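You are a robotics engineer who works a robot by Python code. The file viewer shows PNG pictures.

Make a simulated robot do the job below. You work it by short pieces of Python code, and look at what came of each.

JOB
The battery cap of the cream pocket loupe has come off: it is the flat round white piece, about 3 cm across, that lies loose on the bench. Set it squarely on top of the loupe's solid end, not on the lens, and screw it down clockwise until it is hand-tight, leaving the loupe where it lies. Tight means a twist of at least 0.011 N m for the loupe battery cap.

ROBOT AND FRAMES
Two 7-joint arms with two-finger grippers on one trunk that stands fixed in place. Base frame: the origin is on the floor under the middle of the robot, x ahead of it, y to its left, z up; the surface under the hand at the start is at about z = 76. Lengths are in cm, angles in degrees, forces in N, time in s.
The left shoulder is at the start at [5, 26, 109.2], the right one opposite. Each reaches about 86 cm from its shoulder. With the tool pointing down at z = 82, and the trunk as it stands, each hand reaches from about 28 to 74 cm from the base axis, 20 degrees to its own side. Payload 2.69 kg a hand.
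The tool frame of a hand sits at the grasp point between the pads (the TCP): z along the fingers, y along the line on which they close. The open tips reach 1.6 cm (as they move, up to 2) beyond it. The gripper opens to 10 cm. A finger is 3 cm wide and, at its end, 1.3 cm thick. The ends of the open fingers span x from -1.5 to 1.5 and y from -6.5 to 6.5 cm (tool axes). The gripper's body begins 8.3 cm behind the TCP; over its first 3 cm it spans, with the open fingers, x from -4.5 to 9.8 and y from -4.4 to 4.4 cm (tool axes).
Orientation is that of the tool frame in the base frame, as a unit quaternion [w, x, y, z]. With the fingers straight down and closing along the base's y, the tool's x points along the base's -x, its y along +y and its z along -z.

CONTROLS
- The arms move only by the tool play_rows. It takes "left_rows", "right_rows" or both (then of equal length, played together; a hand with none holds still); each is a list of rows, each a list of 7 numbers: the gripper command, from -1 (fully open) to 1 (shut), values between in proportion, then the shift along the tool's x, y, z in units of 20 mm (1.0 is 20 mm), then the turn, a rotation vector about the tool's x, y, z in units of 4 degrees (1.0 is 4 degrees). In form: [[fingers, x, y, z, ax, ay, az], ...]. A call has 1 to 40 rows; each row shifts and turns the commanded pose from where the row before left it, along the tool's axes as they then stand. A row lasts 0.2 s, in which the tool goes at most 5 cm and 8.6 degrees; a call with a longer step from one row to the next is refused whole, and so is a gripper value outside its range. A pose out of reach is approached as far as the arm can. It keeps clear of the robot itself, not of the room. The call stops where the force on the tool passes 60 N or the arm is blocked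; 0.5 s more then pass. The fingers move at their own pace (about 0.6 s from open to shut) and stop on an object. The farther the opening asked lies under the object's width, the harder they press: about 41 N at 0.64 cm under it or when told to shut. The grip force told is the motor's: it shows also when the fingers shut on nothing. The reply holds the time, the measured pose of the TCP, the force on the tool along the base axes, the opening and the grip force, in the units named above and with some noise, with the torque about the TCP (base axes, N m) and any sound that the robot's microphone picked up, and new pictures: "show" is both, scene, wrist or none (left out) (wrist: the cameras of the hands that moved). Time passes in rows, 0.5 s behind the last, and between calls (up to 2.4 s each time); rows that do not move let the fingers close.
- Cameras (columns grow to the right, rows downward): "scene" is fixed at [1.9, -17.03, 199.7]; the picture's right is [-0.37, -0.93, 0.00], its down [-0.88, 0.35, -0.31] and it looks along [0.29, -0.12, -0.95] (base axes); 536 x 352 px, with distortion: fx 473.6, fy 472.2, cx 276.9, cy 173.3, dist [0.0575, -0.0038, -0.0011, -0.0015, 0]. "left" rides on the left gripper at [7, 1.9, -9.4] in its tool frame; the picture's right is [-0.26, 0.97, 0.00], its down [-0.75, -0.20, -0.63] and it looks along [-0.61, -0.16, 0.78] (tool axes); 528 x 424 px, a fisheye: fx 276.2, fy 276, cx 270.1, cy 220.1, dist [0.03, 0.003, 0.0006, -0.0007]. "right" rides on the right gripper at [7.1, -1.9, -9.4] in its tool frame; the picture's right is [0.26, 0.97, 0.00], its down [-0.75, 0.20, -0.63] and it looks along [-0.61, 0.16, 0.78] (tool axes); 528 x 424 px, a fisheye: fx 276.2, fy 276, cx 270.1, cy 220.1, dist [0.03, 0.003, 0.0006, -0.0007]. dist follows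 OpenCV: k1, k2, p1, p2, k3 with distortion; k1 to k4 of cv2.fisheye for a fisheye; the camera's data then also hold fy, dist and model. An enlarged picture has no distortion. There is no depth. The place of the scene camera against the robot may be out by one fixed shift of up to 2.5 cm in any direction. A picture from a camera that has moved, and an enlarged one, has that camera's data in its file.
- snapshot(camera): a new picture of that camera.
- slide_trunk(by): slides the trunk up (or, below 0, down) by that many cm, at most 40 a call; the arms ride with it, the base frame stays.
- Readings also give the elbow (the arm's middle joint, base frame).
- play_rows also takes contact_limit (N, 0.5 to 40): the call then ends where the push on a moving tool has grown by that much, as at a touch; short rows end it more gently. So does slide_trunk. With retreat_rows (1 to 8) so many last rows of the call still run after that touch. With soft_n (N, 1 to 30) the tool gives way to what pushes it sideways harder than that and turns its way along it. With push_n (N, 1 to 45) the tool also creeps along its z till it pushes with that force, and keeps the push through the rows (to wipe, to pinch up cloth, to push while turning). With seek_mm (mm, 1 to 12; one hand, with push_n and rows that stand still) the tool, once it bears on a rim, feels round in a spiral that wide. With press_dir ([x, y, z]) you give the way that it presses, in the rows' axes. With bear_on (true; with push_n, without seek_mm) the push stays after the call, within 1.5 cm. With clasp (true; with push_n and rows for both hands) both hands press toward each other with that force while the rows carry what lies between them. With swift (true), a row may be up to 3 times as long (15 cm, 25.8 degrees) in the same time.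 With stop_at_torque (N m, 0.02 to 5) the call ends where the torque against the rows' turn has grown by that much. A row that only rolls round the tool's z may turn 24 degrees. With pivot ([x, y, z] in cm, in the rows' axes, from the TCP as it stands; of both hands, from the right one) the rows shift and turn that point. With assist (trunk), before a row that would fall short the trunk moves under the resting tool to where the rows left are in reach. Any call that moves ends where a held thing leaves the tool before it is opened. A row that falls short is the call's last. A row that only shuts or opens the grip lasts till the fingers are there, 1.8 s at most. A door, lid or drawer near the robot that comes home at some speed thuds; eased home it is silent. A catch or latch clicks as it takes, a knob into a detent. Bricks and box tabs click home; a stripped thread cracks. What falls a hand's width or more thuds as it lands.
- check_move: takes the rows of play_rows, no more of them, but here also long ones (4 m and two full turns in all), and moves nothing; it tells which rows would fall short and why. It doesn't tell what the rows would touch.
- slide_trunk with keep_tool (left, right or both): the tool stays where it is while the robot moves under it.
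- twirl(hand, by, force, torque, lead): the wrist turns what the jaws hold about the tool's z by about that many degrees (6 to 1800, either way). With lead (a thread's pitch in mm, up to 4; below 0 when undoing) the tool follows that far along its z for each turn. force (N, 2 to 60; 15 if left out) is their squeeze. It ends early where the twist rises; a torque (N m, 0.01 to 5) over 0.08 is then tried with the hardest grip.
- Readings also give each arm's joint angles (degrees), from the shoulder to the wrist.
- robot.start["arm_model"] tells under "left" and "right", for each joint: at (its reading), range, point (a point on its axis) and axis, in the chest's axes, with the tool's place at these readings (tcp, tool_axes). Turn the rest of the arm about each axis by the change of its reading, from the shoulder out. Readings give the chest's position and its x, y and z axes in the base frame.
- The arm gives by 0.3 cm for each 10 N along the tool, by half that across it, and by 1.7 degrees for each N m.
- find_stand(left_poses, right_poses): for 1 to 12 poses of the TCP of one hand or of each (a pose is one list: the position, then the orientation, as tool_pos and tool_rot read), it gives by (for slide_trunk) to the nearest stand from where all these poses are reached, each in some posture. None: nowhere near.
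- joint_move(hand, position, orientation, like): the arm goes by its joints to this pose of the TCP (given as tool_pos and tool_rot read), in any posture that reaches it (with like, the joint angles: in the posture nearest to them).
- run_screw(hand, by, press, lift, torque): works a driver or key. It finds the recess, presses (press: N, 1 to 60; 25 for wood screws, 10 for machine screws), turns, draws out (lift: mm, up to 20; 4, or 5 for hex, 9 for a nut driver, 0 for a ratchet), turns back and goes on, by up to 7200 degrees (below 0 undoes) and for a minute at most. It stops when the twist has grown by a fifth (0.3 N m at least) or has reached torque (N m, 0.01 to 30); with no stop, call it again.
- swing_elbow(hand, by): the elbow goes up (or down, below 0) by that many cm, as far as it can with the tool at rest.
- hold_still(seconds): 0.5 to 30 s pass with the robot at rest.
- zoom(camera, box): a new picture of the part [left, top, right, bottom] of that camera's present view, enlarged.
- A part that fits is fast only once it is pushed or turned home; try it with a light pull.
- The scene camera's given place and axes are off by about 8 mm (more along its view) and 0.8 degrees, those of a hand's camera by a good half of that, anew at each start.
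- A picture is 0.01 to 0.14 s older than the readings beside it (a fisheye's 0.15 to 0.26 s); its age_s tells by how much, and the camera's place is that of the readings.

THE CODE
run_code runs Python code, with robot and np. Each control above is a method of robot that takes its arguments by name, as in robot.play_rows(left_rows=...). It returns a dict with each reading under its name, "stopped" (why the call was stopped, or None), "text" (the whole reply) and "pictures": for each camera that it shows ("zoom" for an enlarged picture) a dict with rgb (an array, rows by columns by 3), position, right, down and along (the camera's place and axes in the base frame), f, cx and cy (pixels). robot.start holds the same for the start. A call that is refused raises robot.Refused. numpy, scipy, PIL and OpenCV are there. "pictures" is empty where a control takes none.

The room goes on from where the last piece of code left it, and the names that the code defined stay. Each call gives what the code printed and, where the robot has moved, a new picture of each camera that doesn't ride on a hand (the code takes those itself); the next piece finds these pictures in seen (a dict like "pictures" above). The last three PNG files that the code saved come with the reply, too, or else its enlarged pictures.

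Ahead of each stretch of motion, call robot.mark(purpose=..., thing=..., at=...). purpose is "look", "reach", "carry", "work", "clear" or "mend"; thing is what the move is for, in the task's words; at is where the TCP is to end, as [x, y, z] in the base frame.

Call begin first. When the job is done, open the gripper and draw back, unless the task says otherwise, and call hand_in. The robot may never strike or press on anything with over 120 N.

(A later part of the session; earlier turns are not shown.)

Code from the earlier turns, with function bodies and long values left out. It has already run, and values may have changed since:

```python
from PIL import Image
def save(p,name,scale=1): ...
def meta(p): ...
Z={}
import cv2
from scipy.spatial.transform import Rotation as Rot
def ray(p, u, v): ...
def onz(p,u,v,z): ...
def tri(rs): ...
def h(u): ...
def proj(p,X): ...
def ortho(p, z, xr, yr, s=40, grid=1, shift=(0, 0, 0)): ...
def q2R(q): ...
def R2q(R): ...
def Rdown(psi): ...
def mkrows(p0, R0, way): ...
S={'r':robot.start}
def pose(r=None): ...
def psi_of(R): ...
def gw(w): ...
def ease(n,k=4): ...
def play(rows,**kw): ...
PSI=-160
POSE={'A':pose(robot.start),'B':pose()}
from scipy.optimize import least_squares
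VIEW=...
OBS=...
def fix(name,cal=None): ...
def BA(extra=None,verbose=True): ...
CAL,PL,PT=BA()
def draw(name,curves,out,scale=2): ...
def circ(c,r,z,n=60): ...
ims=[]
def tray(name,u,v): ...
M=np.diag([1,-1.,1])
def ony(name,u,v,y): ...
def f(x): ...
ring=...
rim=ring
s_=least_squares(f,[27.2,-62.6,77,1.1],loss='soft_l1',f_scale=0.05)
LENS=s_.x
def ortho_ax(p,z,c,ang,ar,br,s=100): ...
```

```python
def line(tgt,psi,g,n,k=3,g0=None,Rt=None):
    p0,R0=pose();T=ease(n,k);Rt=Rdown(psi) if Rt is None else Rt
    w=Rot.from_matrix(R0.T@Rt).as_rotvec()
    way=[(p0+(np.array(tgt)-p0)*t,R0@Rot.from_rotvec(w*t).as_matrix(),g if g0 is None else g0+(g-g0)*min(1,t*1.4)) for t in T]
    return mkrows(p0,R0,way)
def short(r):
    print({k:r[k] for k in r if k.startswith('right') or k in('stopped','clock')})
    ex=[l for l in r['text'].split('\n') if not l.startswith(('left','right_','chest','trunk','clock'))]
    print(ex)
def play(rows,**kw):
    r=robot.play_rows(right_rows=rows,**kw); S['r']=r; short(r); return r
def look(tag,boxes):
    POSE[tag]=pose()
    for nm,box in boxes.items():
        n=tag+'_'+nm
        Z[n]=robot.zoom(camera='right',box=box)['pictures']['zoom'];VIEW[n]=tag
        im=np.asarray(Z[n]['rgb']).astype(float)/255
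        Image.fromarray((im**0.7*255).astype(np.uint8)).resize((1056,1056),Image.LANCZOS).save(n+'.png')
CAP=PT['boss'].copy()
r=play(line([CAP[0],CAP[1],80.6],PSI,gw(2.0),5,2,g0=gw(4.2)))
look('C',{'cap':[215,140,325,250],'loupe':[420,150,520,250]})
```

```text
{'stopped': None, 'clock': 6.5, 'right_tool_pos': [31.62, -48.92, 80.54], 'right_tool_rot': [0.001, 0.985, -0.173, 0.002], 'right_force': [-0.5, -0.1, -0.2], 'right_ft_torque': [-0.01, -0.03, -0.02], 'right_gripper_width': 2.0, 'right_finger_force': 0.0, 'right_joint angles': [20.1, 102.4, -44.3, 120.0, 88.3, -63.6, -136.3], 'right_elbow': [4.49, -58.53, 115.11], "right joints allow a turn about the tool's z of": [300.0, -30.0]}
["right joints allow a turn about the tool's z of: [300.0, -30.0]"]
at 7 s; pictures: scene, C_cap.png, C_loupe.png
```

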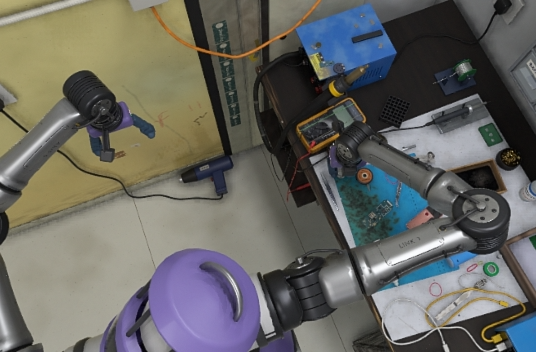

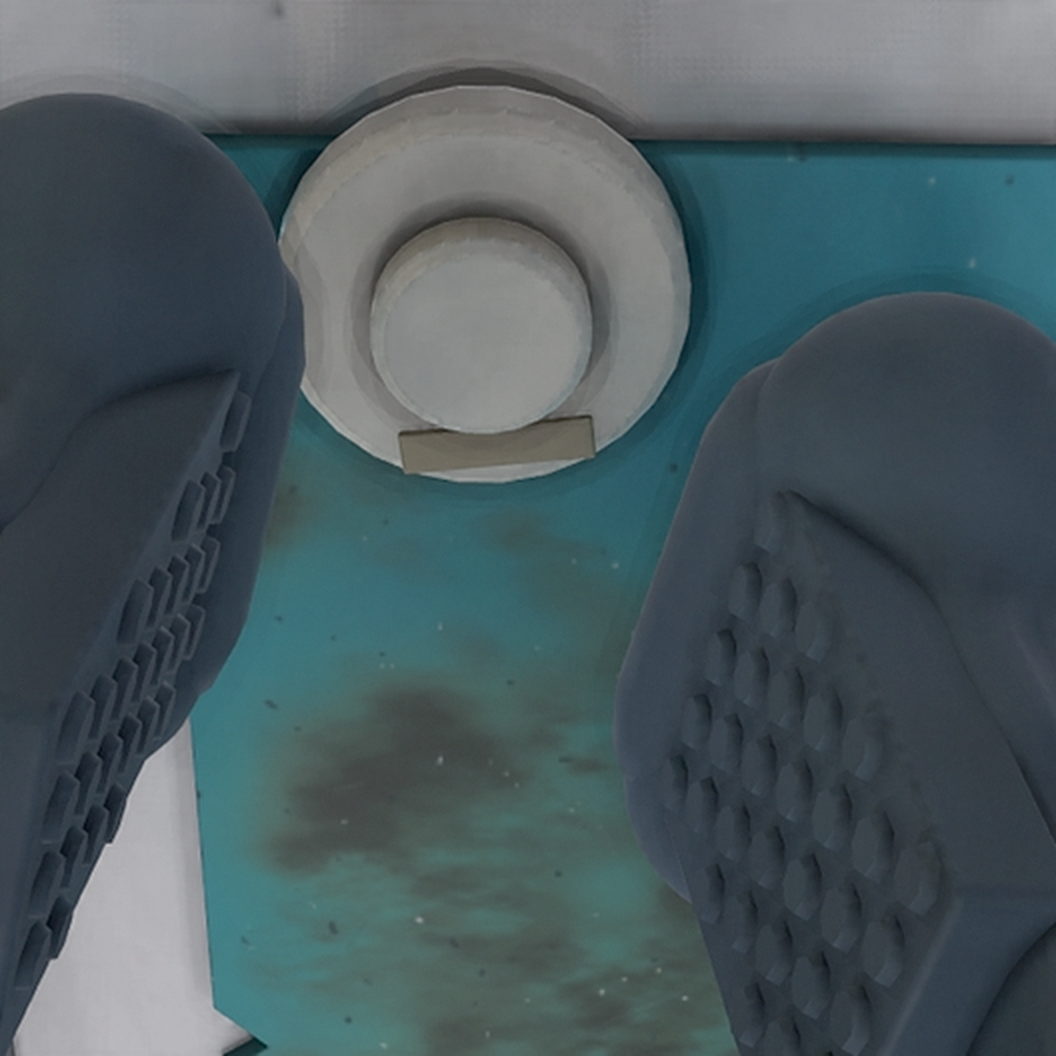

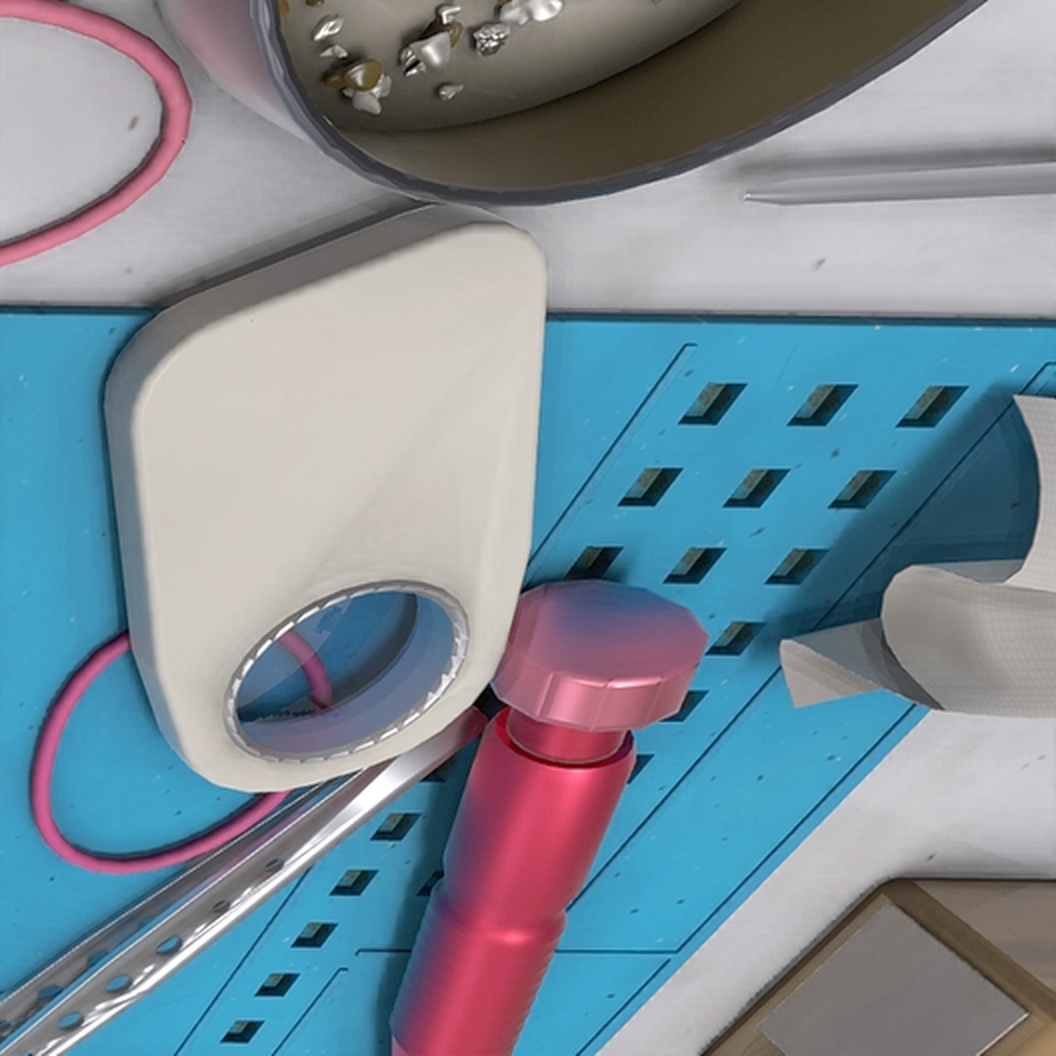

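```python
for k,uv in {'st1':(399,433),'st2':(591,415),'st3':(595,456),'st4':(405,474),'boss':(481,341),'m3':(673,468),'m5':(615,566)}.items(): OBS[k][1]['C_cap']=uv
for k,uv in {'s9':(821,263),'s10':(133,123),'needle':(745,197),'q1':(708,384),'q2':(747,384),'q3':(717,424),'q4':(679,424)}.items(): OBS[k][1]['C_loupe']=uv
CAL,PL,PT=BA()
# pad corner at two openings: unknown x,z, gap between pad and reading, mid-plane offset, z drop
def f(x):
    out=[]
    for n,uv,sg,w,dz in [('B_fl',(652,362),-1,4.22,0),('B_fr',(401,301),1,4.22,0),('C_cap',(237,372),-1,2.0,x[4]),('C_cap',(787,490),1,2.0,x[4])]:
        o,d=tray(n,*uv);P=np.array([x[0],x[3]+sg*(w/2+x[2]),x[1]+dz])-o
        out+=list(np.cross(P,d))
    return out+[x[4]*0.05]
s_=least_squares(f,[1,1.2,0.3,0,0]);print(s_.x.round(2),np.round(s_.fun,2))
for yy in (0.8,0.9,1.0,1.1): print(yy,[ony('C_cap',*pt,yy).round(2) for pt in [(775,362),(705,430),(618,690)]])
for zz in (1.5,2,2.5):
    o,d=tray('C_cap',304,350);a=o+d*(zz-o[2])/d[2]
    o,d=tray('C_cap',245,615);b=o+d*(zz-o[2])/d[2]
    print(zz,a.round(2),b.round(2))
p,R=pose();print('boss in tool',R.T@(PT['boss']-p))
```

```text
cost 23.57685898876036 hand [ 0.18  0.24  0.02 -0.41  0.05  0.05] [0.1  0.06 0.34 0.1  0.23 0.36] 
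S [-0.77  0.17  0.4  -0.55  0.38  0.55] {'mat': np.float64(75.99355770200467), 'sheet': np.float64(75.7545573572989)} [0.37 0.37]
{'A': array([-0.  ,  0.  ,  0.01, -0.01,  0.  ,  0.05]), 'B': array([-0.02, -0.04, -0.09, -0.02,  0.01, -0.17]), 'C': array([ 0.03,  0.03,  0.06, -0.  , -0.  ,  0.06])}
s1 [ 33.23 -47.9   75.75] [0.05 0.03 0.37]
m3 [ 30.05 -50.02  75.99] [0.05 0.04 0.37]
m4 [ 29.38 -49.92  75.99] [0.05 0.05 0.37]
m5 [ 29.32 -49.59  75.99] [0.05 0.05 0.37]
m6 [ 31.95 -47.6   76.  ] [0.05 0.04 0.37]
m7 [ 31.61 -47.44  76.  ] [0.05 0.04 0.37]
m8 [ 30.68 -47.    75.99] [0.05 0.04 0.37]
boss [ 31.53 -48.92  76.82] [0.05 0.04 0.37]
st1 [ 30.78 -48.33  76.52] [0.05 0.04 0.37]
st2 [ 30.79 -49.52  76.51] [0.05 0.04 0.37]
st3 [ 30.52 -49.52  76.53] [0.05 0.04 0.37]
st4 [ 30.5  -48.34  76.54] [0.05 0.04 0.37]
s9 [ 31.02 -66.1   75.75] [0.12 0.1  0.37]
s10 [ 32.99 -59.15  75.76] [0.08 0.07 0.37]
needle [ 32.03 -64.46  76.27] [0.11 0.09 0.37]
q1 [ 29.94 -65.48  75.99] [0.12 0.1  0.37]
q2 [ 29.91 -65.87  76.  ] [0.12 0.1  0.37]
q3 [ 29.45 -65.84  75.99] [0.12 0.1  0.37]
q4 [ 29.48 -65.44  75.99] [0.12 0.1  0.37]
chipw [ 36.76 -50.38  76.26] [0.05 0.05 0.39]
chip2 [ 36.49 -60.73  76.31] [0.09 0.09 0.38]
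matc2 [ 29.87 -70.89  75.79] [0.16 0.18 0.4 ]
notch [ 25.09 -46.56  75.99] [0.07 0.07 0.37]
[ 0.58  2.1   0.44  0.03 -0.44] [ 0.03 -0.01  0.02  0.03 -0.    0.02 -0.03 -0.01 -0.02 -0.03  0.02 -0.02
 -0.02]
0.8 [array([2.13, 0.8 , 0.09]), array([1.28, 0.8 , 0.88]), array([-0.22,  0.8 ,  0.76])]
0.9 [array([1.92, 0.9 , 0.48]), array([1.04, 0.9 , 1.3 ]), array([-0.52,  0.9 ,  1.17])]
1.0 [array([1.72, 1.  , 0.86]), array([0.8 , 1.  , 1.72]), array([-0.81,  1.  ,  1.59])]
1.1 [array([1.52, 1.1 , 1.25]), array([0.56, 1.1 , 2.14]), array([-1.11,  1.1 ,  2.  ])]
1.5 [ 0.87 -1.08  1.5 ] [-0.77 -1.06  1.5 ]
2 [ 0.58 -1.06  2.  ] [-1.13 -1.04  2.  ]
2.5 [ 0.29 -1.03  2.5 ] [-1.49 -1.01  2.5 ]
boss in tool [-0.09767112  0.02036963  3.71804504]
at 7 s; pictures: none, as the robot has not moved
```

```python
g=gw(2.0)
rows=[[g,-0.02,0,0.15,0,0,0],[g,-0.02,0,0.2,0,0,0],[g,0,0,0.15,0,0,0],[g,0,0,0.1,0,0,0]]+[[g,0,0,0.05,0,0,0]]*14
r=play(rows,contact_limit=2.0)
look('D',{'cap':[215,155,325,265]})
```

```text
{'stopped': "stopped in row 11 (right hand): the force on the tool changed by as much as was asked; the commanded pose now lies on the row's line, as far along as the tool got", 'clock': 9.2, 'right_tool_pos': [31.49, -48.74, 78.82], 'right_tool_rot': [0.001, 0.985, -0.173, 0.002], 'right_force': [0.3, 0.9, 0.5], 'right_ft_torque': [-0.01, -0.01, 0.0], 'right_gripper_width': 2.0, 'right_finger_force': 0.0, 'right_joint angles': [18.9, 100.7, -45.3, 119.5, 85.8, -62.2, -135.3], 'right_elbow': [4.66, -58.85, 114.25], "right joints allow a turn about the tool's z of": [300.0, -30.0]}
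["right joints allow a turn about the tool's z of: [300.0, -30.0]", "stopped in row 11 (right hand): the force on the tool changed by as much as was asked; the commanded pose now lies on the row's line, as far along as the tool got"]
at 9 s; pictures: scene, D_cap.png
```

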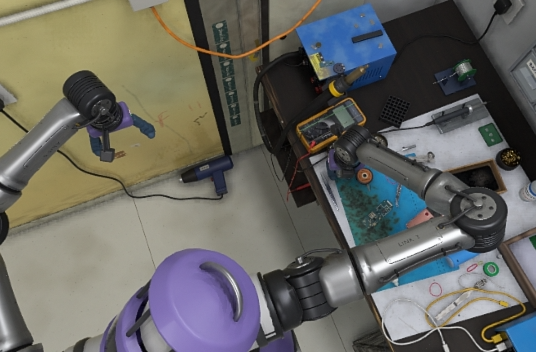

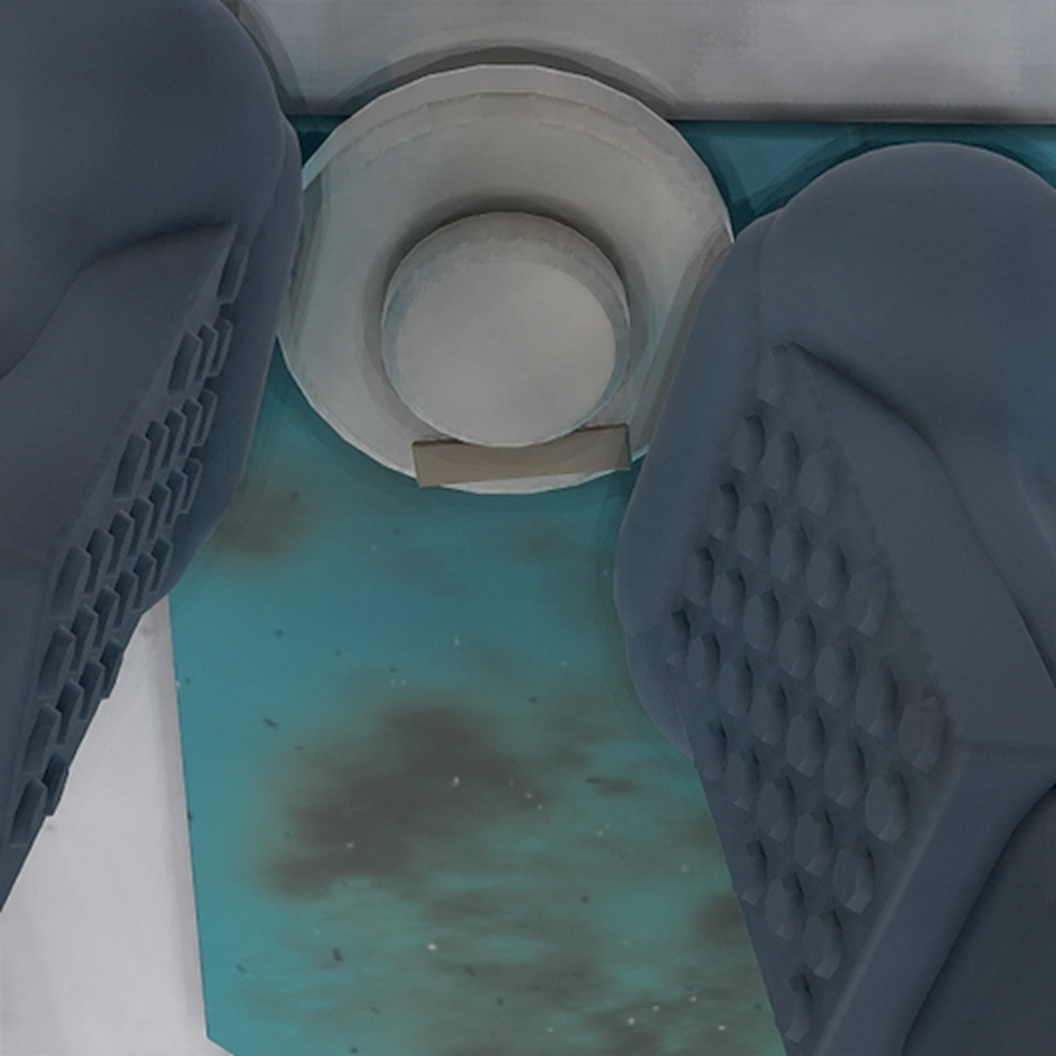

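```python
for k,uv in {'st1':(412,442),'st2':(626,424),'st3':(631,468),'st4':(418,487),'boss':(505,353)}.items(): OBS[k][1]['D_cap']=uv
import io,contextlib
CAL,PL,PT=BA()
p,R=pose();print('boss in tool',R.T@(PT['boss']-p))
o,d=tray('D_cap',505,353)
for zz in (1.6,1.8,2.0): print(o+d*(zz-o[2])/d[2])
print(robot.hold_still.__doc__ if False else '')
```

```text
cost 26.816928374297916 hand [ 0.16  0.27  0.03 -0.37  0.11  0.09] [0.1  0.05 0.34 0.1  0.23 0.36] 
S [-0.84  0.3   0.7  -0.55  0.39  0.52] {'mat': np.float64(75.882947470252), 'sheet': np.float64(75.6448340851009)} [0.36 0.36]
{'A': array([-0.  ,  0.  ,  0.01, -0.01, -0.  ,  0.05]), 'B': array([-0.01, -0.02, -0.1 , -0.  , -0.01, -0.19]), 'C': array([ 0.04,  0.05,  0.03,  0.01, -0.03,  0.04]), 'D': array([-0.03, -0.03,  0.02, -0.03,  0.04,  0.02])}
s1 [ 33.22 -47.88  75.64] [0.05 0.03 0.36]
m3 [ 30.03 -50.01  75.88] [0.05 0.04 0.36]
m4 [ 29.37 -49.9   75.88] [0.05 0.05 0.36]
m5 [ 29.31 -49.58  75.88] [0.05 0.05 0.36]
m6 [ 31.94 -47.59  75.89] [0.05 0.03 0.36]
m7 [ 31.6  -47.42  75.89] [0.05 0.03 0.36]
m8 [ 30.67 -46.98  75.88] [0.05 0.04 0.36]
boss [ 31.52 -48.9   76.73] [0.05 0.04 0.36]
st1 [ 30.77 -48.32  76.41] [0.05 0.04 0.36]
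st2 [ 30.78 -49.51  76.4 ] [0.05 0.04 0.36]
st3 [ 30.5  -49.51  76.43] [0.05 0.04 0.36]
st4 [ 30.49 -48.32  76.43] [0.05 0.04 0.36]
s9 [ 31.   -66.14  75.64] [0.12 0.09 0.36]
s10 [ 32.98 -59.17  75.65] [0.08 0.06 0.36]
needle [ 32.01 -64.49  76.17] [0.11 0.08 0.36]
q1 [ 29.91 -65.52  75.88] [0.12 0.09 0.36]
q2 [ 29.88 -65.91  75.89] [0.12 0.09 0.36]
q3 [ 29.42 -65.88  75.88] [0.12 0.09 0.36]
q4 [ 29.45 -65.48  75.88] [0.12 0.09 0.36]
chipw [ 36.76 -50.37  76.15] [0.05 0.05 0.38]
chip2 [ 36.49 -60.75  76.22] [0.09 0.08 0.38]
matc2 [ 29.84 -70.95  75.68] [0.16 0.18 0.39]
notch [ 25.06 -46.53  75.88] [0.07 0.07 0.36]
boss in tool [0.07851736 0.1397179  2.09426886]
[0.38126806 0.06393598 1.6       ]
[0.25577471 0.09596225 1.8       ]
[0.13028135 0.12798851 2.        ]
at 9 s; pictures: none, as the robot has not moved
```

```python
G=gw(0.85)
rows=[[gw(1.6),0.02,0.04,-0.005,0,0,0],[gw(1.2),0.01,0.02,0,0,0,0],[G,0,0,0,0,0,0],[G,0,0,0,0,0,0]]
r=play(rows)
look('E',{'cap':[215,155,325,265]})
```

```text
{'stopped': None, 'clock': 10.4, 'right_tool_pos': [31.64, -48.9, 79.06], 'right_tool_rot': [0.002, 0.985, -0.173, 0.003], 'right_force': [-0.2, 0.4, 2.7], 'right_mean force': [0.04, -0.11, 3.24], 'right_ft_torque': [0.01, -0.02, -0.01], 'right_gripper_width': 0.76, 'right_finger_force': 0.0, 'right_joint angles': [19.0, 100.8, -45.2, 119.2, 86.1, -62.3, -135.6], 'right_elbow': [4.96, -58.56, 114.22], "right joints allow a turn about the tool's z of": [300.0, -30.0]}
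["right joints allow a turn about the tool's z of: [300.0, -30.0]"]
at 10 s; pictures: scene, E_cap.png
```

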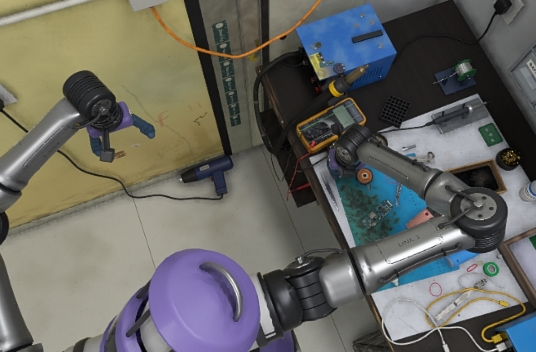

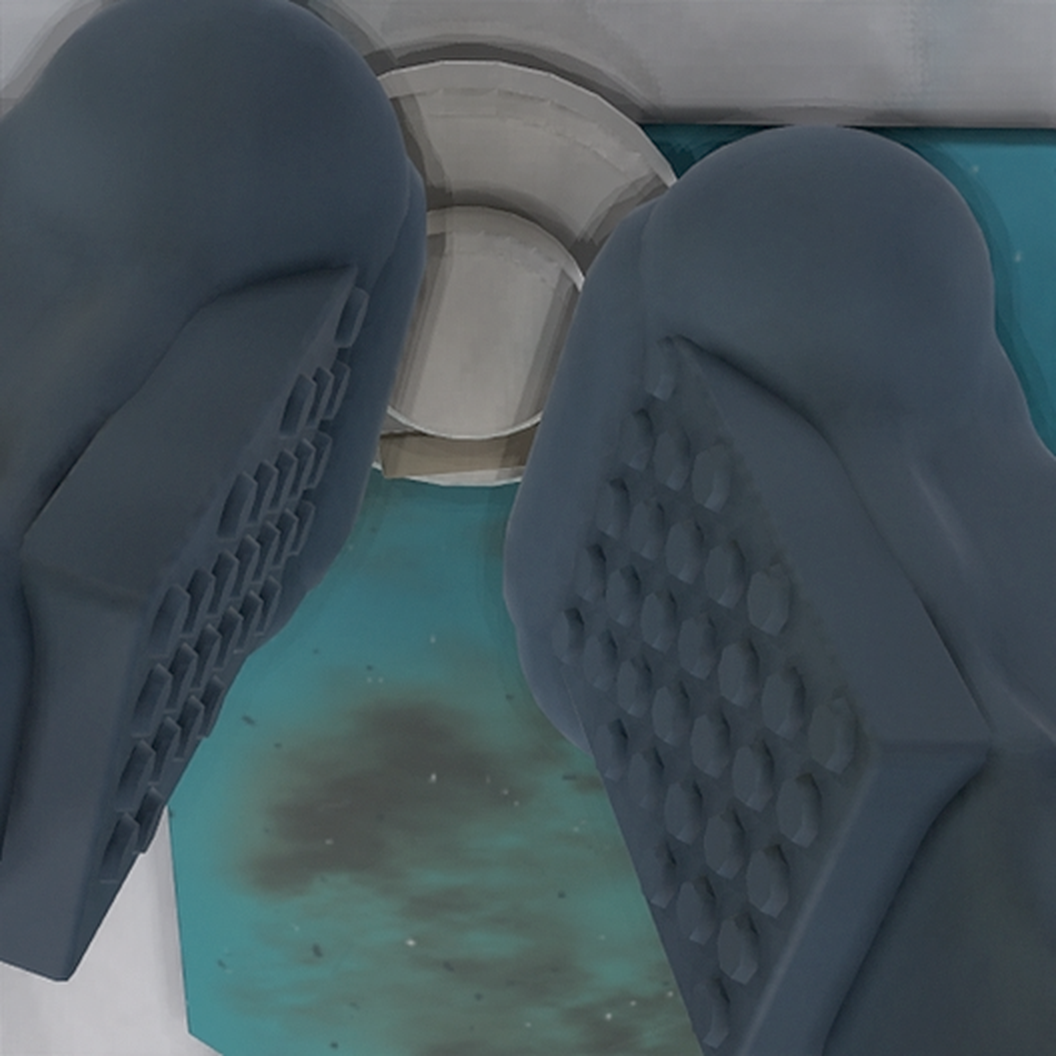

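```python
FE={'tip':[('B_fl',(652,362),-1,0),('B_fr',(401,301),1,0),('D_cap',(237,222),-1,1),('D_cap',(787,344),1,1),('E_cap',(357,268),-1,2),('E_cap',(677,337),1,2)],
'back':[('B_fl',(430,622),-1,0),('B_fr',(617,655),1,0),('E_cap',(22,556),-1,2),('E_cap',(990,748),1,2)],
'base':[('B_fl',(541,630),-1,0),('B_fr',(513,650),1,0),('D_cap',(55,563),-1,1),('D_cap',(950,745),1,1),('E_cap',(148,606),-1,2),('E_cap',(873,742),1,2)]}
W=[4.22,2.0,0.76]
def tray0(name,u,v):
    cal={'hand':CAL['hand'],'S':CAL['S'],'v':{}}
    o,d=ray(fix(name,cal),h(u),h(v));p,R=POSE[VIEW[name]]
    return R.T@(o-p),R.T@d
for k,L in FE.items():
    for i in range(3):
        l=[a for a in L if a[3]==i]
        if len(l)==2:
            o1,d1=tray0(l[0][0],*l[0][1]);o2,d2=tray0(l[1][0],*l[1][1])
            X,e=tri([(M@o1,M@d1),(o2,d2)]);print(k,W[i],X.round(2),np.round(e,3),o1.round(2))
def f(x):
    out=[]
    for j,(k,L) in enumerate(FE.items()):
        for n,uv,sg,i in L:
            o,d=tray0(n,*uv);P=np.array([x[3+3*j],x[0]+sg*(W[i]/2+x[4+3*j]),x[5+3*j]+[0,x[1],x[2]][i]])-o
            out+=list(np.cross(P,d))
    return out
s_=least_squares(f,[0,0,0,1,.3,1,1,1,-1,1,.3,-1]);print(s_.x.round(2),np.round(s_.fun,2))
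sn=robot.snapshot(camera='right');im=np.asarray(sn['pictures']['right']['rgb']).astype(float)/255
Image.fromarray((im**0.6*255).astype(np.uint8)).resize((1056,848),Image.LANCZOS).save('E_full.png')
z=robot.zoom(camera='scene',box=[310,120,380,190]);save(z['pictures']['zoom'],'E_sc.png',2)
```

```text
tip 4.22 [0.53 2.57 2.12] [0.008 0.008] [ 7.24 -1.81 -9.43]
tip 2.0 [0.72 1.42 1.77] [0.005 0.005] [ 7.27 -1.72 -9.34]
tip 0.76 [0.68 0.82 1.57] [0.005 0.005] [ 7.24 -1.74 -9.39]
back 4.22 [ 0.56  3.25 -0.93] [0.015 0.015] [ 7.24 -1.81 -9.43]
back 0.76 [ 0.69  2.06 -1.19] [0.002 0.002] [ 7.24 -1.74 -9.39]
base 4.22 [ 0.55  2.71 -0.93] [0.059 0.059] [ 7.24 -1.81 -9.43]
base 2.0 [ 0.69  1.92 -1.12] [0.005 0.005] [ 7.27 -1.72 -9.34]
base 0.76 [ 0.66  1.54 -1.28] [0.015 0.015] [ 7.24 -1.74 -9.39]
[ 0.44 -0.05 -0.31 -0.8   0.78  4.39 -1.15  2.12  1.33 -1.12  1.43  1.21] [ 0.23  0.    0.13 -0.08  0.02 -0.05  0.01  0.    0.    0.06  0.01  0.03
 -0.1  -0.03 -0.06  0.16 -0.01  0.1  -0.12 -0.07 -0.11  0.05 -0.03  0.06
  0.07  0.05  0.05 -0.11  0.05 -0.11 -0.14  0.07 -0.1   0.08 -0.07  0.1
 -0.02 -0.   -0.02 -0.04 -0.01 -0.03  0.08 -0.01  0.07 -0.12  0.03 -0.11]
at 10 s; pictures: E_full.png, E_sc.png
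```

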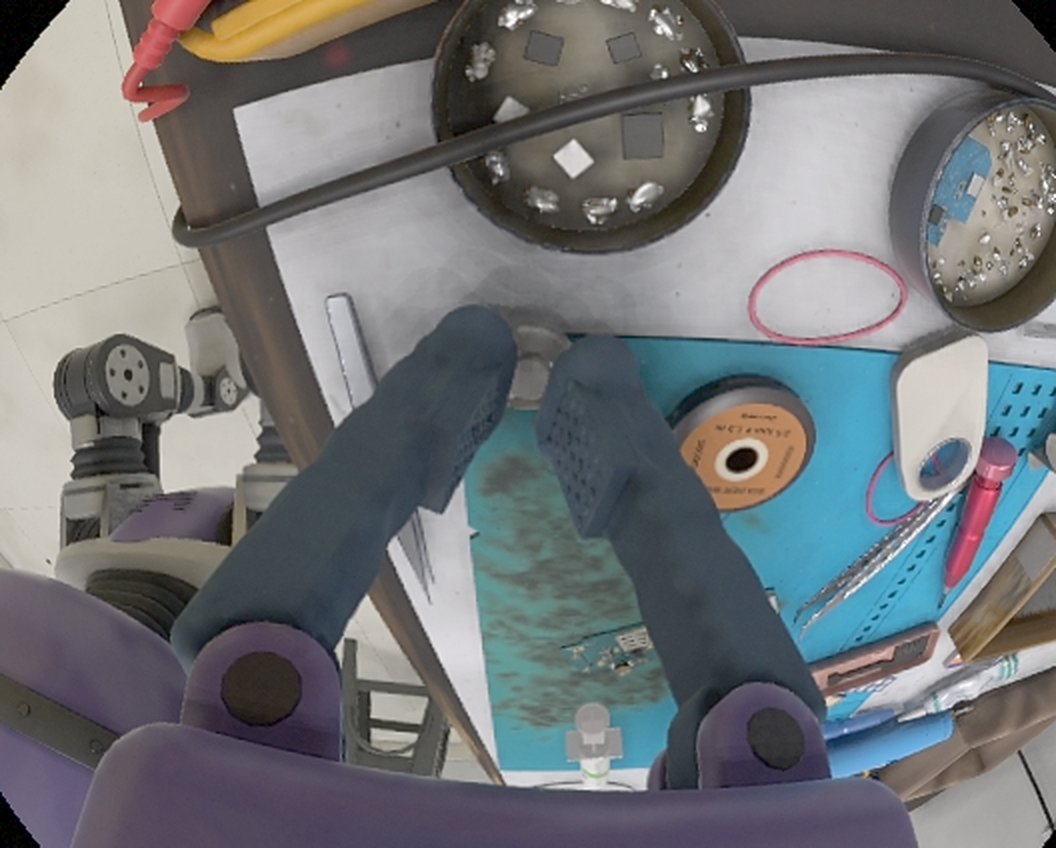

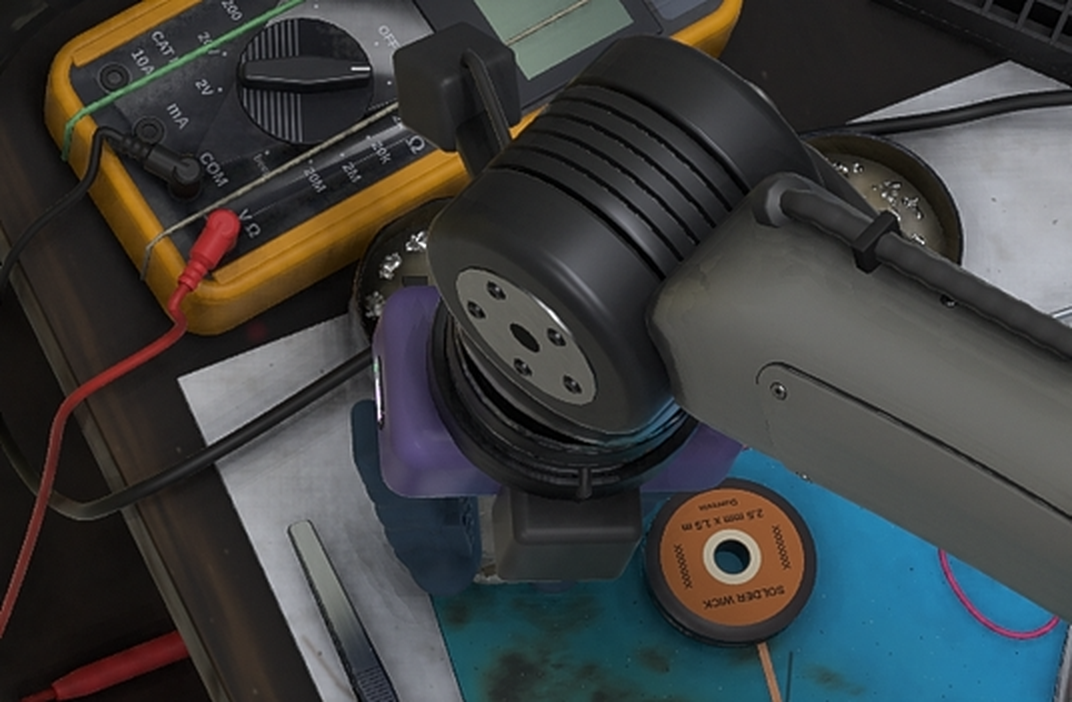

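```python
robot.mark(purpose='mend',thing='loupe battery cap',at=[31.52,-48.9,78.7])
g=gw(3.1)
p,R=pose();d=R.T@(np.array([31.52,-48.9,p[2]])-p)/2
r=play([[gw(1.4),0,0,-0.15,0,0,0],[gw(2.4),d[0]/2,d[1]/2,-0.05,0,0,0],[g,d[0]/2,d[1]/2,0,0,0,0]])
r=play([[g,0,0,0.1,0,0,0]]+[[g,0,0,0.05,0,0,0]]*10,contact_limit=3.0)
look('F',{'cap':[215,155,325,265]})
print(meta(Z['F_cap']))
```

```text
{'stopped': None, 'clock': 11.4, 'right_tool_pos': [31.55, -48.96, 79.27], 'right_tool_rot': [0.002, 0.985, -0.174, 0.003], 'right_force': [0.6, -0.3, 0.4], 'right_ft_torque': [0.0, -0.02, -0.01], 'right_gripper_width': 3.03, 'right_finger_force': 0.1, 'right_joint angles': [19.1, 101.4, -45.3, 119.6, 86.5, -62.1, -135.7], 'right_elbow': [4.87, -58.44, 114.76], "right joints allow a turn about the tool's z of": [300.0, -30.0]}
["right joints allow a turn about the tool's z of: [300.0, -30.0]"]
{'stopped': "stopped in row 9 (right hand): the force on the tool changed by as much as was asked; the commanded pose now lies on the row's line, as far along as the tool got", 'clock': 13.7, 'right_tool_pos': [31.36, -49.08, 78.45], 'right_tool_rot': [0.002, 0.985, -0.174, 0.003], 'right_force': [0.4, -0.4, -0.4], 'right_ft_torque': [0.0, 0.04, 0.0], 'right_gripper_width': 3.03, 'right_finger_force': 0.1, 'right_joint angles': [18.6, 100.7, -45.8, 119.2, 85.5, -61.5, -135.5], 'right_elbow': [4.28, -58.68, 114.2], "right joints allow a turn about the tool's z of": [300.0, -30.0]}
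["right joints allow a turn about the tool's z of: [300.0, -30.0]", "stopped in row 9 (right hand): the force on the tool changed by as much as was asked; the commanded pose now lies on the row's line, as far along as the tool got"]
{'position': [38.62, -49.51, 87.87], 'right': [-0.0869, -0.9962, 0.0017], 'down': [-0.7773, 0.0689, 0.6254], 'along': [-0.6231, 0.0529, -0.7803], 'f': 1287.5, 'cx': 264.1, 'cy': 313.3, 'age_s': 0.182, 'rgb': (528, 528, 3)}
at 14 s; pictures: scene, F_cap.png
```

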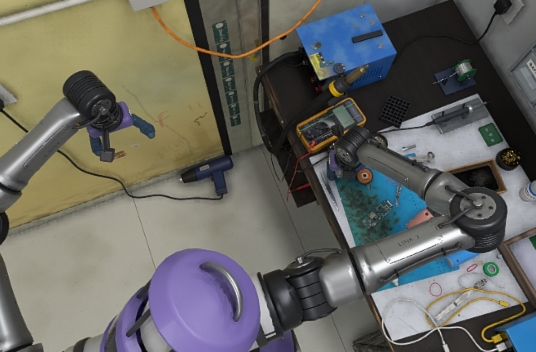

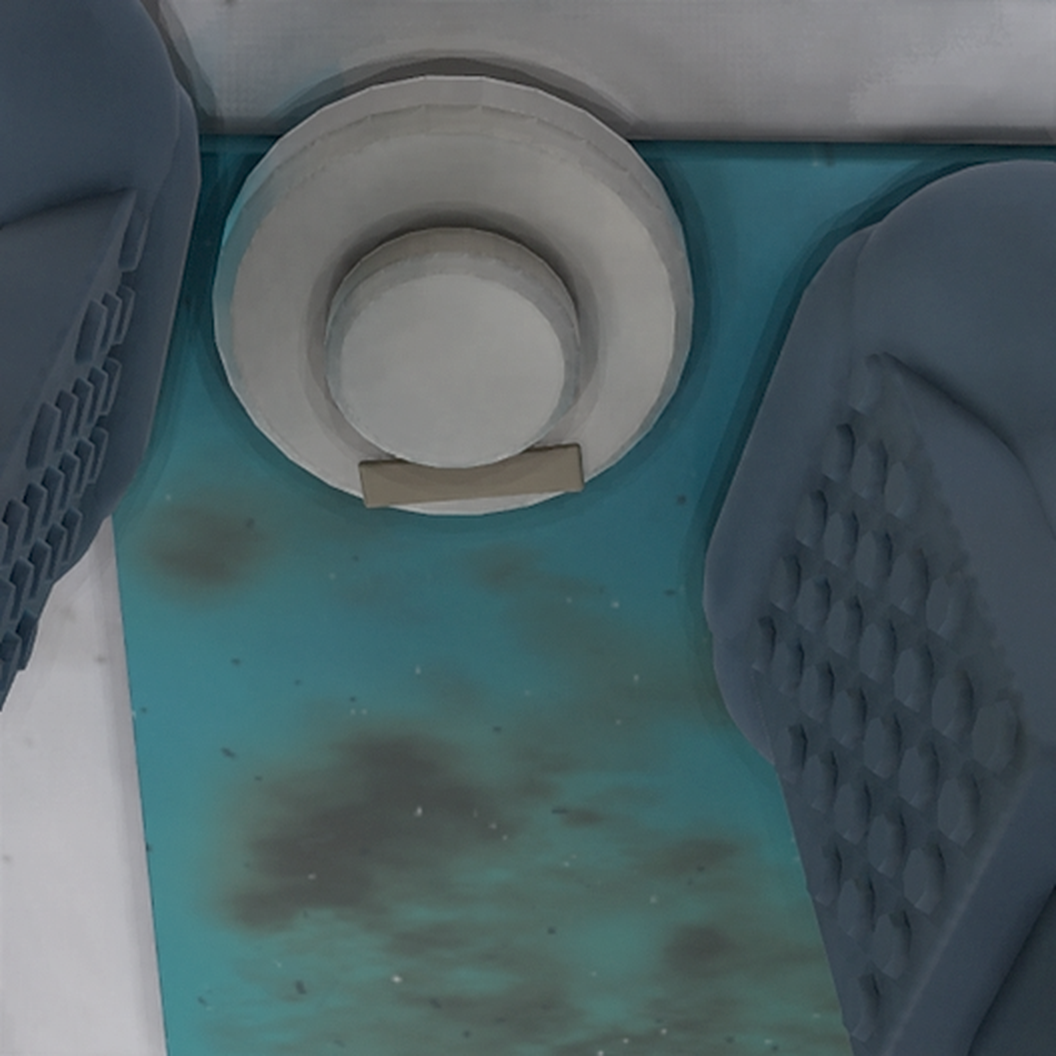

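```python
for k,uv in {'st1':(359,463),'st2':(579,444),'st3':(584,489),'st4':(366,508),'boss':(452,375),'m3':(681,499),'m4':(669,592),'m5':(615,604)}.items(): OBS[k][1]['F_cap']=uv
# average several readings of the camera's place for this view
ps=[robot.snapshot(camera='right')['pictures']['right'] for i in range(8)]
P=np.array([q['position'] for q in ps]);print(P.mean(0),P.std(0),np.array([q['along'] for q in ps]).std(0),np.array([q['right'] for q in ps]).std(0))
pic=robot.start['pictures']
import inspect
src=None
def BA(extra=None,verbose=True,sp=0.07,sr=0.1):
    names=list(OBS);views=[v for v in POSE if any(VIEW[n]==v for k in names for n in OBS[k][1])]
    used=set(n for k in names for n in OBS[k][1])
    X0=[tri([ray(Z[n],h(u),h(v)) for n,(u,v) in OBS[k][1].items()])[0] for k in names]
    def unpack(x):
        cal={'hand':x[:6],'S':x[6:12],'v':{v:x[14+6*i:20+6*i] for i,v in enumerate(views)}}
        return cal,{'mat':x[12],'sheet':x[13]},x[14+6*len(views):].reshape(-1,3)
    def res(x,show=False):
        cal,pl,X=unpack(x);out=[]
        F={n:fix(n,cal) for n in used}
        for k,Xi in zip(names,X):
            for n,(u,v) in OBS[k][1].items():
                e=proj(F[n],Xi)[0]-[h(u),h(v)]
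                out+=list(e/1.0)
                if show and np.abs(e).max()>1.5: print(k,n,e.round(1))
            if OBS[k][0]: out.append((Xi[2]-pl[OBS[k][0]])/0.02)
        out+=list(cal['hand'][:3]/0.35)+list(cal['hand'][3:]/0.4)+list(cal['S'][:3]/1.5)+list(cal['S'][3:]/0.8)
        for v in views: out+=list(cal['v'][v][:3]/sp)+list(cal['v'][v][3:]/sr)
        if extra: out+=extra(cal,pl,dict(zip(names,X)))
        return np.array(out)
    x0=np.r_[np.zeros(12),76.2,76,np.zeros(6*len(views)),np.ravel(X0)]
    s=least_squares(res,x0,loss='soft_l1',f_scale=2)
    cal,pl,X=unpack(s.x);res(s.x,True)
    C=np.linalg.inv(s.jac.T@s.jac);sd=np.sqrt(np.diag(C))
    print('cost',s.cost,'hand',cal['hand'].round(2),sd[:6].round(2),'\nS',cal['S'].round(2),pl,sd[12:14].round(2))
    print({v:e.round(2).tolist() for v,e in cal['v'].items()})
    if verbose:
        for i,(k,Xi) in enumerate(zip(names,X)): print(k,Xi.round(2),sd[14+6*len(views)+3*i:][:3].round(2))
    return cal,pl,dict(zip(names,X))
CAL,PL,PT=BA(verbose=False)
# exact nominal mount from the start picture
pA=Z['z2'];pp,RR=POSE['A'];print('mount A',RR.T@(pA['position']-pp),RR.T@pA['right'],RR.T@pA['down'],RR.T@pA['along'])
MOUNT=np.array([7.1,-1.9,-9.4])
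RC=np.array([[0.2588,0.9659,0],[-0.7507,0.2012,-0.6293],[-0.6078,0.1629,0.7771]]).T
def toolpose(name):
    p=Z[name];Rc=np.array([p['right'],p['down'],p['along']]).T
    R=Rc@RC.T; e=CAL['v'].get(VIEW[name],np.zeros(6))
    return np.array(p['position'])-R@MOUNT+e[:3],Rot.from_rotvec(e[3:],degrees=True).as_matrix()@R
for n in ('B_cap','C_cap','D_cap','F_cap'):
    p,R=toolpose(n);print(n,p.round(2),POSE[VIEW[n]][0],'boss in tool',(R.T@(PT['boss']-p)).round(2))
print(PT['boss'])
```

```text
[ 38.62 -49.51  87.87] [0. 0. 0.] [0. 0. 0.] [1.38777878e-17 0.00000000e+00 0.00000000e+00]
m5 F_cap [-1.7 -0.6]
cost 29.543849433297936 hand [ 0.12  0.27  0.   -0.39  0.1   0.12] [0.1  0.07 0.34 0.11 0.24 0.36] 
S [-0.64  0.16  0.14 -0.57  0.37  0.5 ] {'mat': np.float64(76.08356105227695), 'sheet': np.float64(75.84450440908772)} [0.37 0.37]
{'A': [-0.0, 0.01, -0.0, 0.0, 0.0, 0.06], 'B': [0.02, -0.01, -0.06, -0.02, 0.0, -0.17], 'C': [0.08, 0.06, 0.1, -0.02, -0.01, 0.07], 'D': [-0.04, -0.03, 0.03, -0.01, 0.03, 0.01], 'F': [-0.06, -0.02, -0.06, 0.04, -0.02, -0.02]}
mount A [ 6.91 -1.77 -9.47] [0.2569 0.9664 0.0011] [-0.7509  0.2002 -0.6293] [-0.6084  0.1609  0.7772]
B_cap [ 31.99 -49.24  84.07] [ 31.93 -49.4   84.06] boss in tool [-0.51 -0.18  7.15]
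C_cap [ 31.59 -48.8   80.69] [ 31.62 -48.92  80.54] boss in tool [-0.01  0.1   3.77]
D_cap [ 31.5  -48.65  78.82] [ 31.49 -48.74  78.82] boss in tool [0.14 0.21 1.89]
F_cap [ 31.29 -48.91  78.37] [ 31.36 -49.08  78.45] boss in tool [ 0.24 -0.11  1.45]
[ 31.56100522 -48.89161796  76.92599302]
at 14 s; pictures: none, as the robot has not moved
```

```python
G=gw(2.0)
rows=[[gw(3.1),0.07,-0.035,0,0,0,0],[gw(2.7),0.035,-0.015,0.02,0,0,0],[gw(2.3),0,0,0.025,0,0,0],[G,0,0,0,0,0,0],[G,0,0,0,0,0,0]]
r=play(rows)
look('G',{'cap':[215,155,325,265]})
print(toolpose('G_cap')[0])
```

```text
{'stopped': None, 'clock': 15.2, 'right_tool_pos': [31.47, -48.99, 78.47], 'right_tool_rot': [0.005, 0.985, -0.174, -0.001], 'right_force': [-0.8, -1.9, 4.9], 'right_mean force': [-0.83, -1.96, 4.4], 'right_ft_torque': [-0.01, 0.02, 0.02], 'right_gripper_width': 1.85, 'right_finger_force': 0.9, 'right_joint angles': [18.6, 99.7, -44.9, 118.6, 85.4, -63.2, -135.4], 'right_elbow': [4.85, -58.72, 113.85], "right joints allow a turn about the tool's z of": [300.0, -30.0]}
["right joints allow a turn about the tool's z of: [300.0, -30.0]"]
[ 31.67251143 -48.8635403   78.71494546]
at 15 s; pictures: scene, G_cap.png
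```

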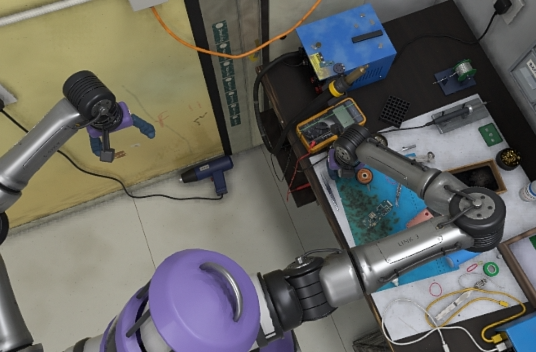

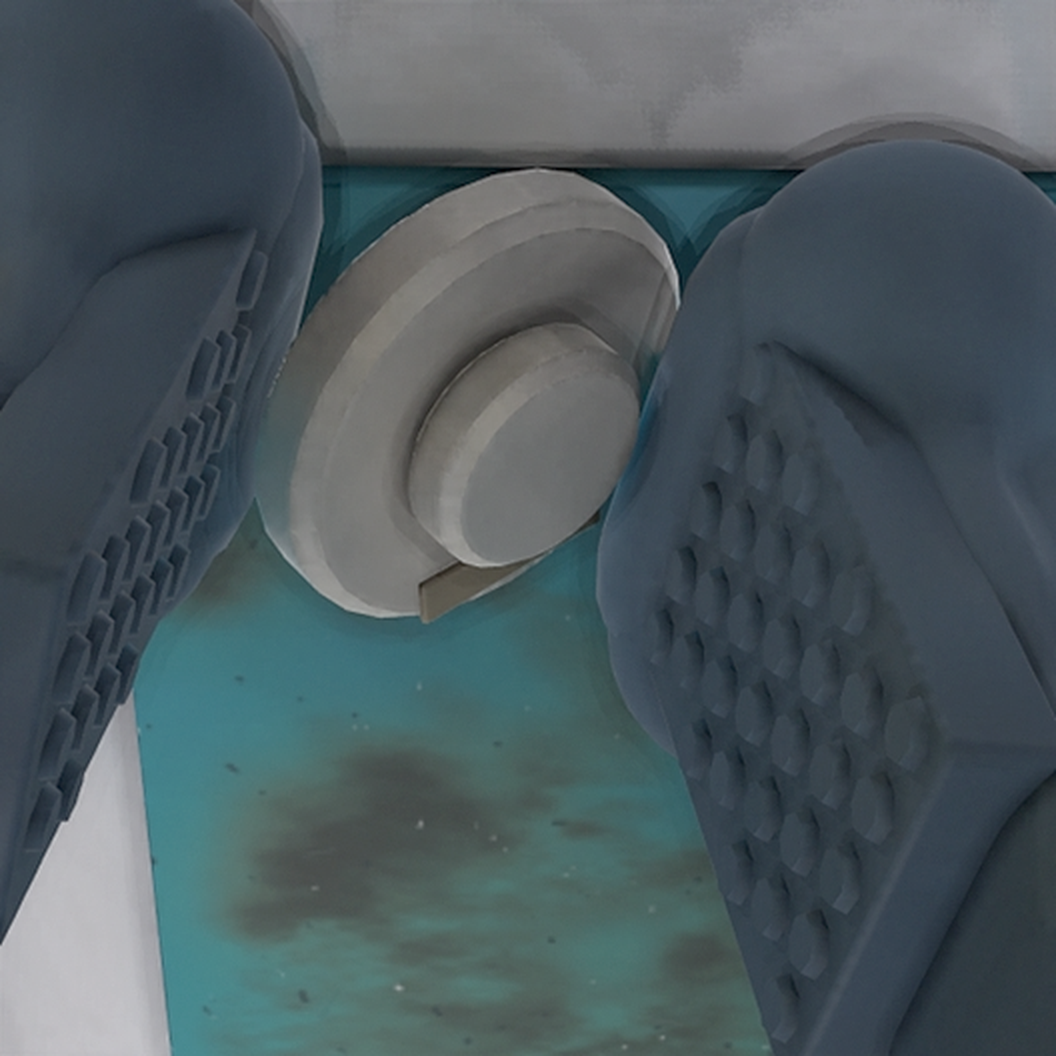

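```python
from scipy import ndimage as ndi
def gray(p): 
    g=np.log(np.asarray(p['rgb']).astype(float).mean(-1)+3); return ndi.gaussian_filter(g,0.8)-ndi.gaussian_filter(g,9)
def align(name,ref,X,w=0.05,x0=None):
    # photometric fit of the camera's translation and small rotation; X: points on a plane
    pr=fix(ref);uv=proj(pr,X);Ir=ndi.map_coordinates(gray(pr),uv[:,::-1].T,order=1)
    cal={'hand':CAL['hand'],'S':CAL['S'],'v':{}};v=VIEW[name]
    I=gray(Z[name]);best=None
    def res(x,I,Ir):
        cal['v'][v]=x;uv=proj(fix(name,cal),X)
        return np.r_[(ndi.map_coordinates(I,uv[:,::-1].T,order=1,mode='nearest')-Ir)/0.05,x[3:]/w]
    cand=[(np.sum(res(np.array([a,b,0,0,0,0]),I,Ir)**2),a,b) for a in np.arange(-.36,.37,.03) for b in np.arange(-.3,.31,.03)]
    _,a,b=min(cand)
    s=least_squares(res,np.array([a,b,0,0,0,0.]),args=(I,Ir),diff_step=None,x_scale=[.01,.01,.01,.05,.05,.05],loss='soft_l1')
    return s.x,s.cost/len(X)
xx,yy=np.mgrid[25.3:29.0:0.03,-48.9:-47.1:0.03]
X=np.stack([xx.ravel(),yy.ravel(),np.full(xx.size,PL['mat'])],-1)
ok=np.ones(len(X),bool)
for n in ('D_cap','E_cap','F_cap','G_cap'):
    uv=proj(fix(n),X)*2;ok&=(uv[:,1]<1030)&(uv[:,1]>700)&(uv[:,0]>280)&(uv[:,0]<560+(uv[:,1]-700)*0.4)
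X=X[ok];print(len(X))
for n in ('D_cap','E_cap','G_cap'):
    e,c=align(n,'F_cap',X);CAL['v'][VIEW[n]]=e;print(n,e.round(2),round(c,3))
for n in ('D_cap','E_cap','F_cap','G_cap'): print(n,toolpose(n)[0].round(2),POSE[VIEW[n]][0])
def tr(name,u,v):
    o,d=ray(fix(name),h(u),h(v));p,R=toolpose(name);return R.T@(o-p),R.T@d
for n,a,b,w in [('B_fl',(652,362),None,4.22),('B_fr',(401,301),None,4.22),('F_cap',(133,190),(880,353),3.03),('D_cap',(237,222),(787,344),2),('G_cap',(256,228),(771,343),1.85),('E_cap',(357,268),(677,337),.76)]:
    out=[]
    for q in (a,b):
        if q: o,d=tr(n,*q);out.append((o+d*(1.0-o[0])/d[0]).round(2))
    print(n,w,out)
```

```text
4732
D_cap [-0.15 -0.07 -0.06 -0.   -0.   -0.  ] 0.013
E_cap [-0.19 -0.08 -0.2   0.02  0.01  0.03] 0.012
G_cap [-0.15 -0.04 -0.27 -0.   -0.   -0.01] 0.013
D_cap [ 31.39 -48.68  78.73] [ 31.49 -48.74  78.82]
E_cap [ 31.47 -48.84  78.88] [ 31.64 -48.9   79.06]
F_cap [ 31.29 -48.91  78.37] [ 31.36 -49.08  78.45]
G_cap [ 31.52 -48.91  78.45] [ 31.47 -48.99  78.47]
B_fl 4.22 [array([ 1.  , -2.36,  1.28])]
B_fr 4.22 [array([1.  , 2.4 , 1.33])]
F_cap 3.03 [array([ 1.  , -1.82,  1.21]), array([1.  , 1.87, 1.26])]
D_cap 2 [array([ 1.  , -1.31,  1.14]), array([1.  , 1.39, 1.15])]
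G_cap 1.85 [array([ 1.  , -1.22,  1.12]), array([1.  , 1.31, 1.13])]
E_cap 0.76 [array([ 1.  , -0.73,  0.97]), array([1.  , 0.83, 0.99])]
at 15 s; pictures: none, as the robot has not moved
```

```python
for name,box in [('G_big',[232,165,296,229])]:
    Z[name]=robot.zoom(camera='right',box=box)['pictures']['zoom'];VIEW[name]='G'
    im=np.asarray(Z[name]['rgb']).astype(float)/255
    Image.fromarray((np.clip(im*1.6,0,1)**0.8*255).astype(np.uint8)).resize((1056,1056),Image.LANCZOS).save(name+'.png')
c=PT['boss'];zm=PL['mat']
# shape from view F: for each ring, radius and height by front/back/left/right points
def ringfit(n,pts,c):
    def f(x): return [np.hypot(*(onz(fix(n),h(u),h(v),x[1])[:2]-c[:2]))-x[0] for u,v in pts]
    s=least_squares(f,[1,zm+.3]);return s.x[0].round(2),(s.x[1]-zm).round(2),np.round(s.fun,2)
print('bottom',ringfit('F_cap',[(440,75),(320,108),(245,185),(590,118),(665,205)],c))
print('side top',ringfit('F_cap',[(440,104),(216,330),(270,450),(470,515),(640,445),(692,320)],c))
print('disc top',ringfit('F_cap',[(440,135),(233,320),(674,320)],c))
print('boss foot',ringfit('F_cap',[(445,228),(370,252),(530,255)],c))
print('boss shoulder',ringfit('F_cap',[(445,257),(328,365),(460,468),(578,360)],c))
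print('boss top',c[2]-zm)
prof=[(1.25,0.05),(1.25,0.33),(1.14,0.44),(0.64,0.44),(0.64,0.75),(0.56,0.84)]
def capcurves(P,Rm): return [(Rm@(circ((0,0),r_,z_)).T).T+P for r_,z_ in prof]
edge={0:[(255,495),(300,335),(400,225),(530,170),(620,195)],1:[(312,400),(400,275),(560,201),(350,612)],2:[(322,500),(420,305),(580,228)],4:[(440,480),(500,385),(590,345),(500,567)],5:[(462,500),(520,400),(600,370)],3:[(408,480),(450,385),(560,322)]}
pG=fix('G_cap');p,R=toolpose('G_cap')
def f(x):
    Rm=R@Rot.from_rotvec([x[3],x[4],0]).as_matrix()@np.diag([1,-1,-1.]);P=p+R@x[:3];out=[]
    for i,pts in edge.items():
        for u,v in pts:
            o,d=ray(pG,h(u),h(v));o=Rm.T@(o-P);d=Rm.T@d;q=o+d*(prof[i][1]-o[2])/d[2]
            out.append(np.hypot(q[0],q[1])-prof[i][0])
    return out
s_=least_squares(f,[0,0,1.8,0.5,0],loss='soft_l1',f_scale=0.03);x=s_.x;print(x[:3].round(2),np.degrees(x[3:]).round(1),np.round(s_.fun,2),'mat in tool z',p[2]-zm)
Rm=R@Rot.from_rotvec([x[3],x[4],0]).as_matrix()@np.diag([1,-1,-1.]);P=p+R@x[:3]
cv=capcurves(P,Rm);print('lowest',[(k[:,2].min()-zm).round(2) for k in cv],P)
for k in cv[:3]:
    t=(R.T@(k-p).T).T;print(t[t[:,1].argmin()].round(2),t[t[:,1].argmax()].round(2))
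draw('G_cap',cv,'d2.png')
```

```text
bottom (np.float64(1.2), np.float64(-0.02), array([ 0.  ,  0.01,  0.01, -0.01, -0.01]))
side top (np.float64(1.24), np.float64(0.38), array([ 0.01, -0.01,  0.03, -0.01,  0.01, -0.01]))
disc top (np.float64(1.13), np.float64(0.47), array([-0., -0.,  0.]))
boss foot (np.float64(0.64), np.float64(0.52), array([ 0.  ,  0.01, -0.01]))
boss shoulder (np.float64(0.63), np.float64(0.78), array([-0., -0.,  0.,  0.]))
boss top 0.8424319694640303
[-0.07  0.03  1.82] [34.6 -5.9] [ 0.04 -0.01 -0.02  0.01  0.03 -0.01 -0.   -0.02  0.02 -0.01 -0.02  0.
  0.02  0.02  0.02 -0.01  0.02  0.03  0.01 -0.01 -0.06 -0.02] mat in tool z 2.3645230877209826
lowest [np.float64(-0.12), np.float64(0.11), np.float64(0.26), np.float64(0.55), np.float64(0.8), np.float64(0.92)] [ 31.44265019 -48.91910699  76.63214072]
[-0.03 -0.97  1.07] [-0.1   1.08  2.48]
[ 0.   -0.82  0.84] [-0.07  1.24  2.26]
[ 0.01 -0.66  0.81] [-0.06  1.21  2.1 ]
at 15 s; pictures: G_big.png, d2.png
```

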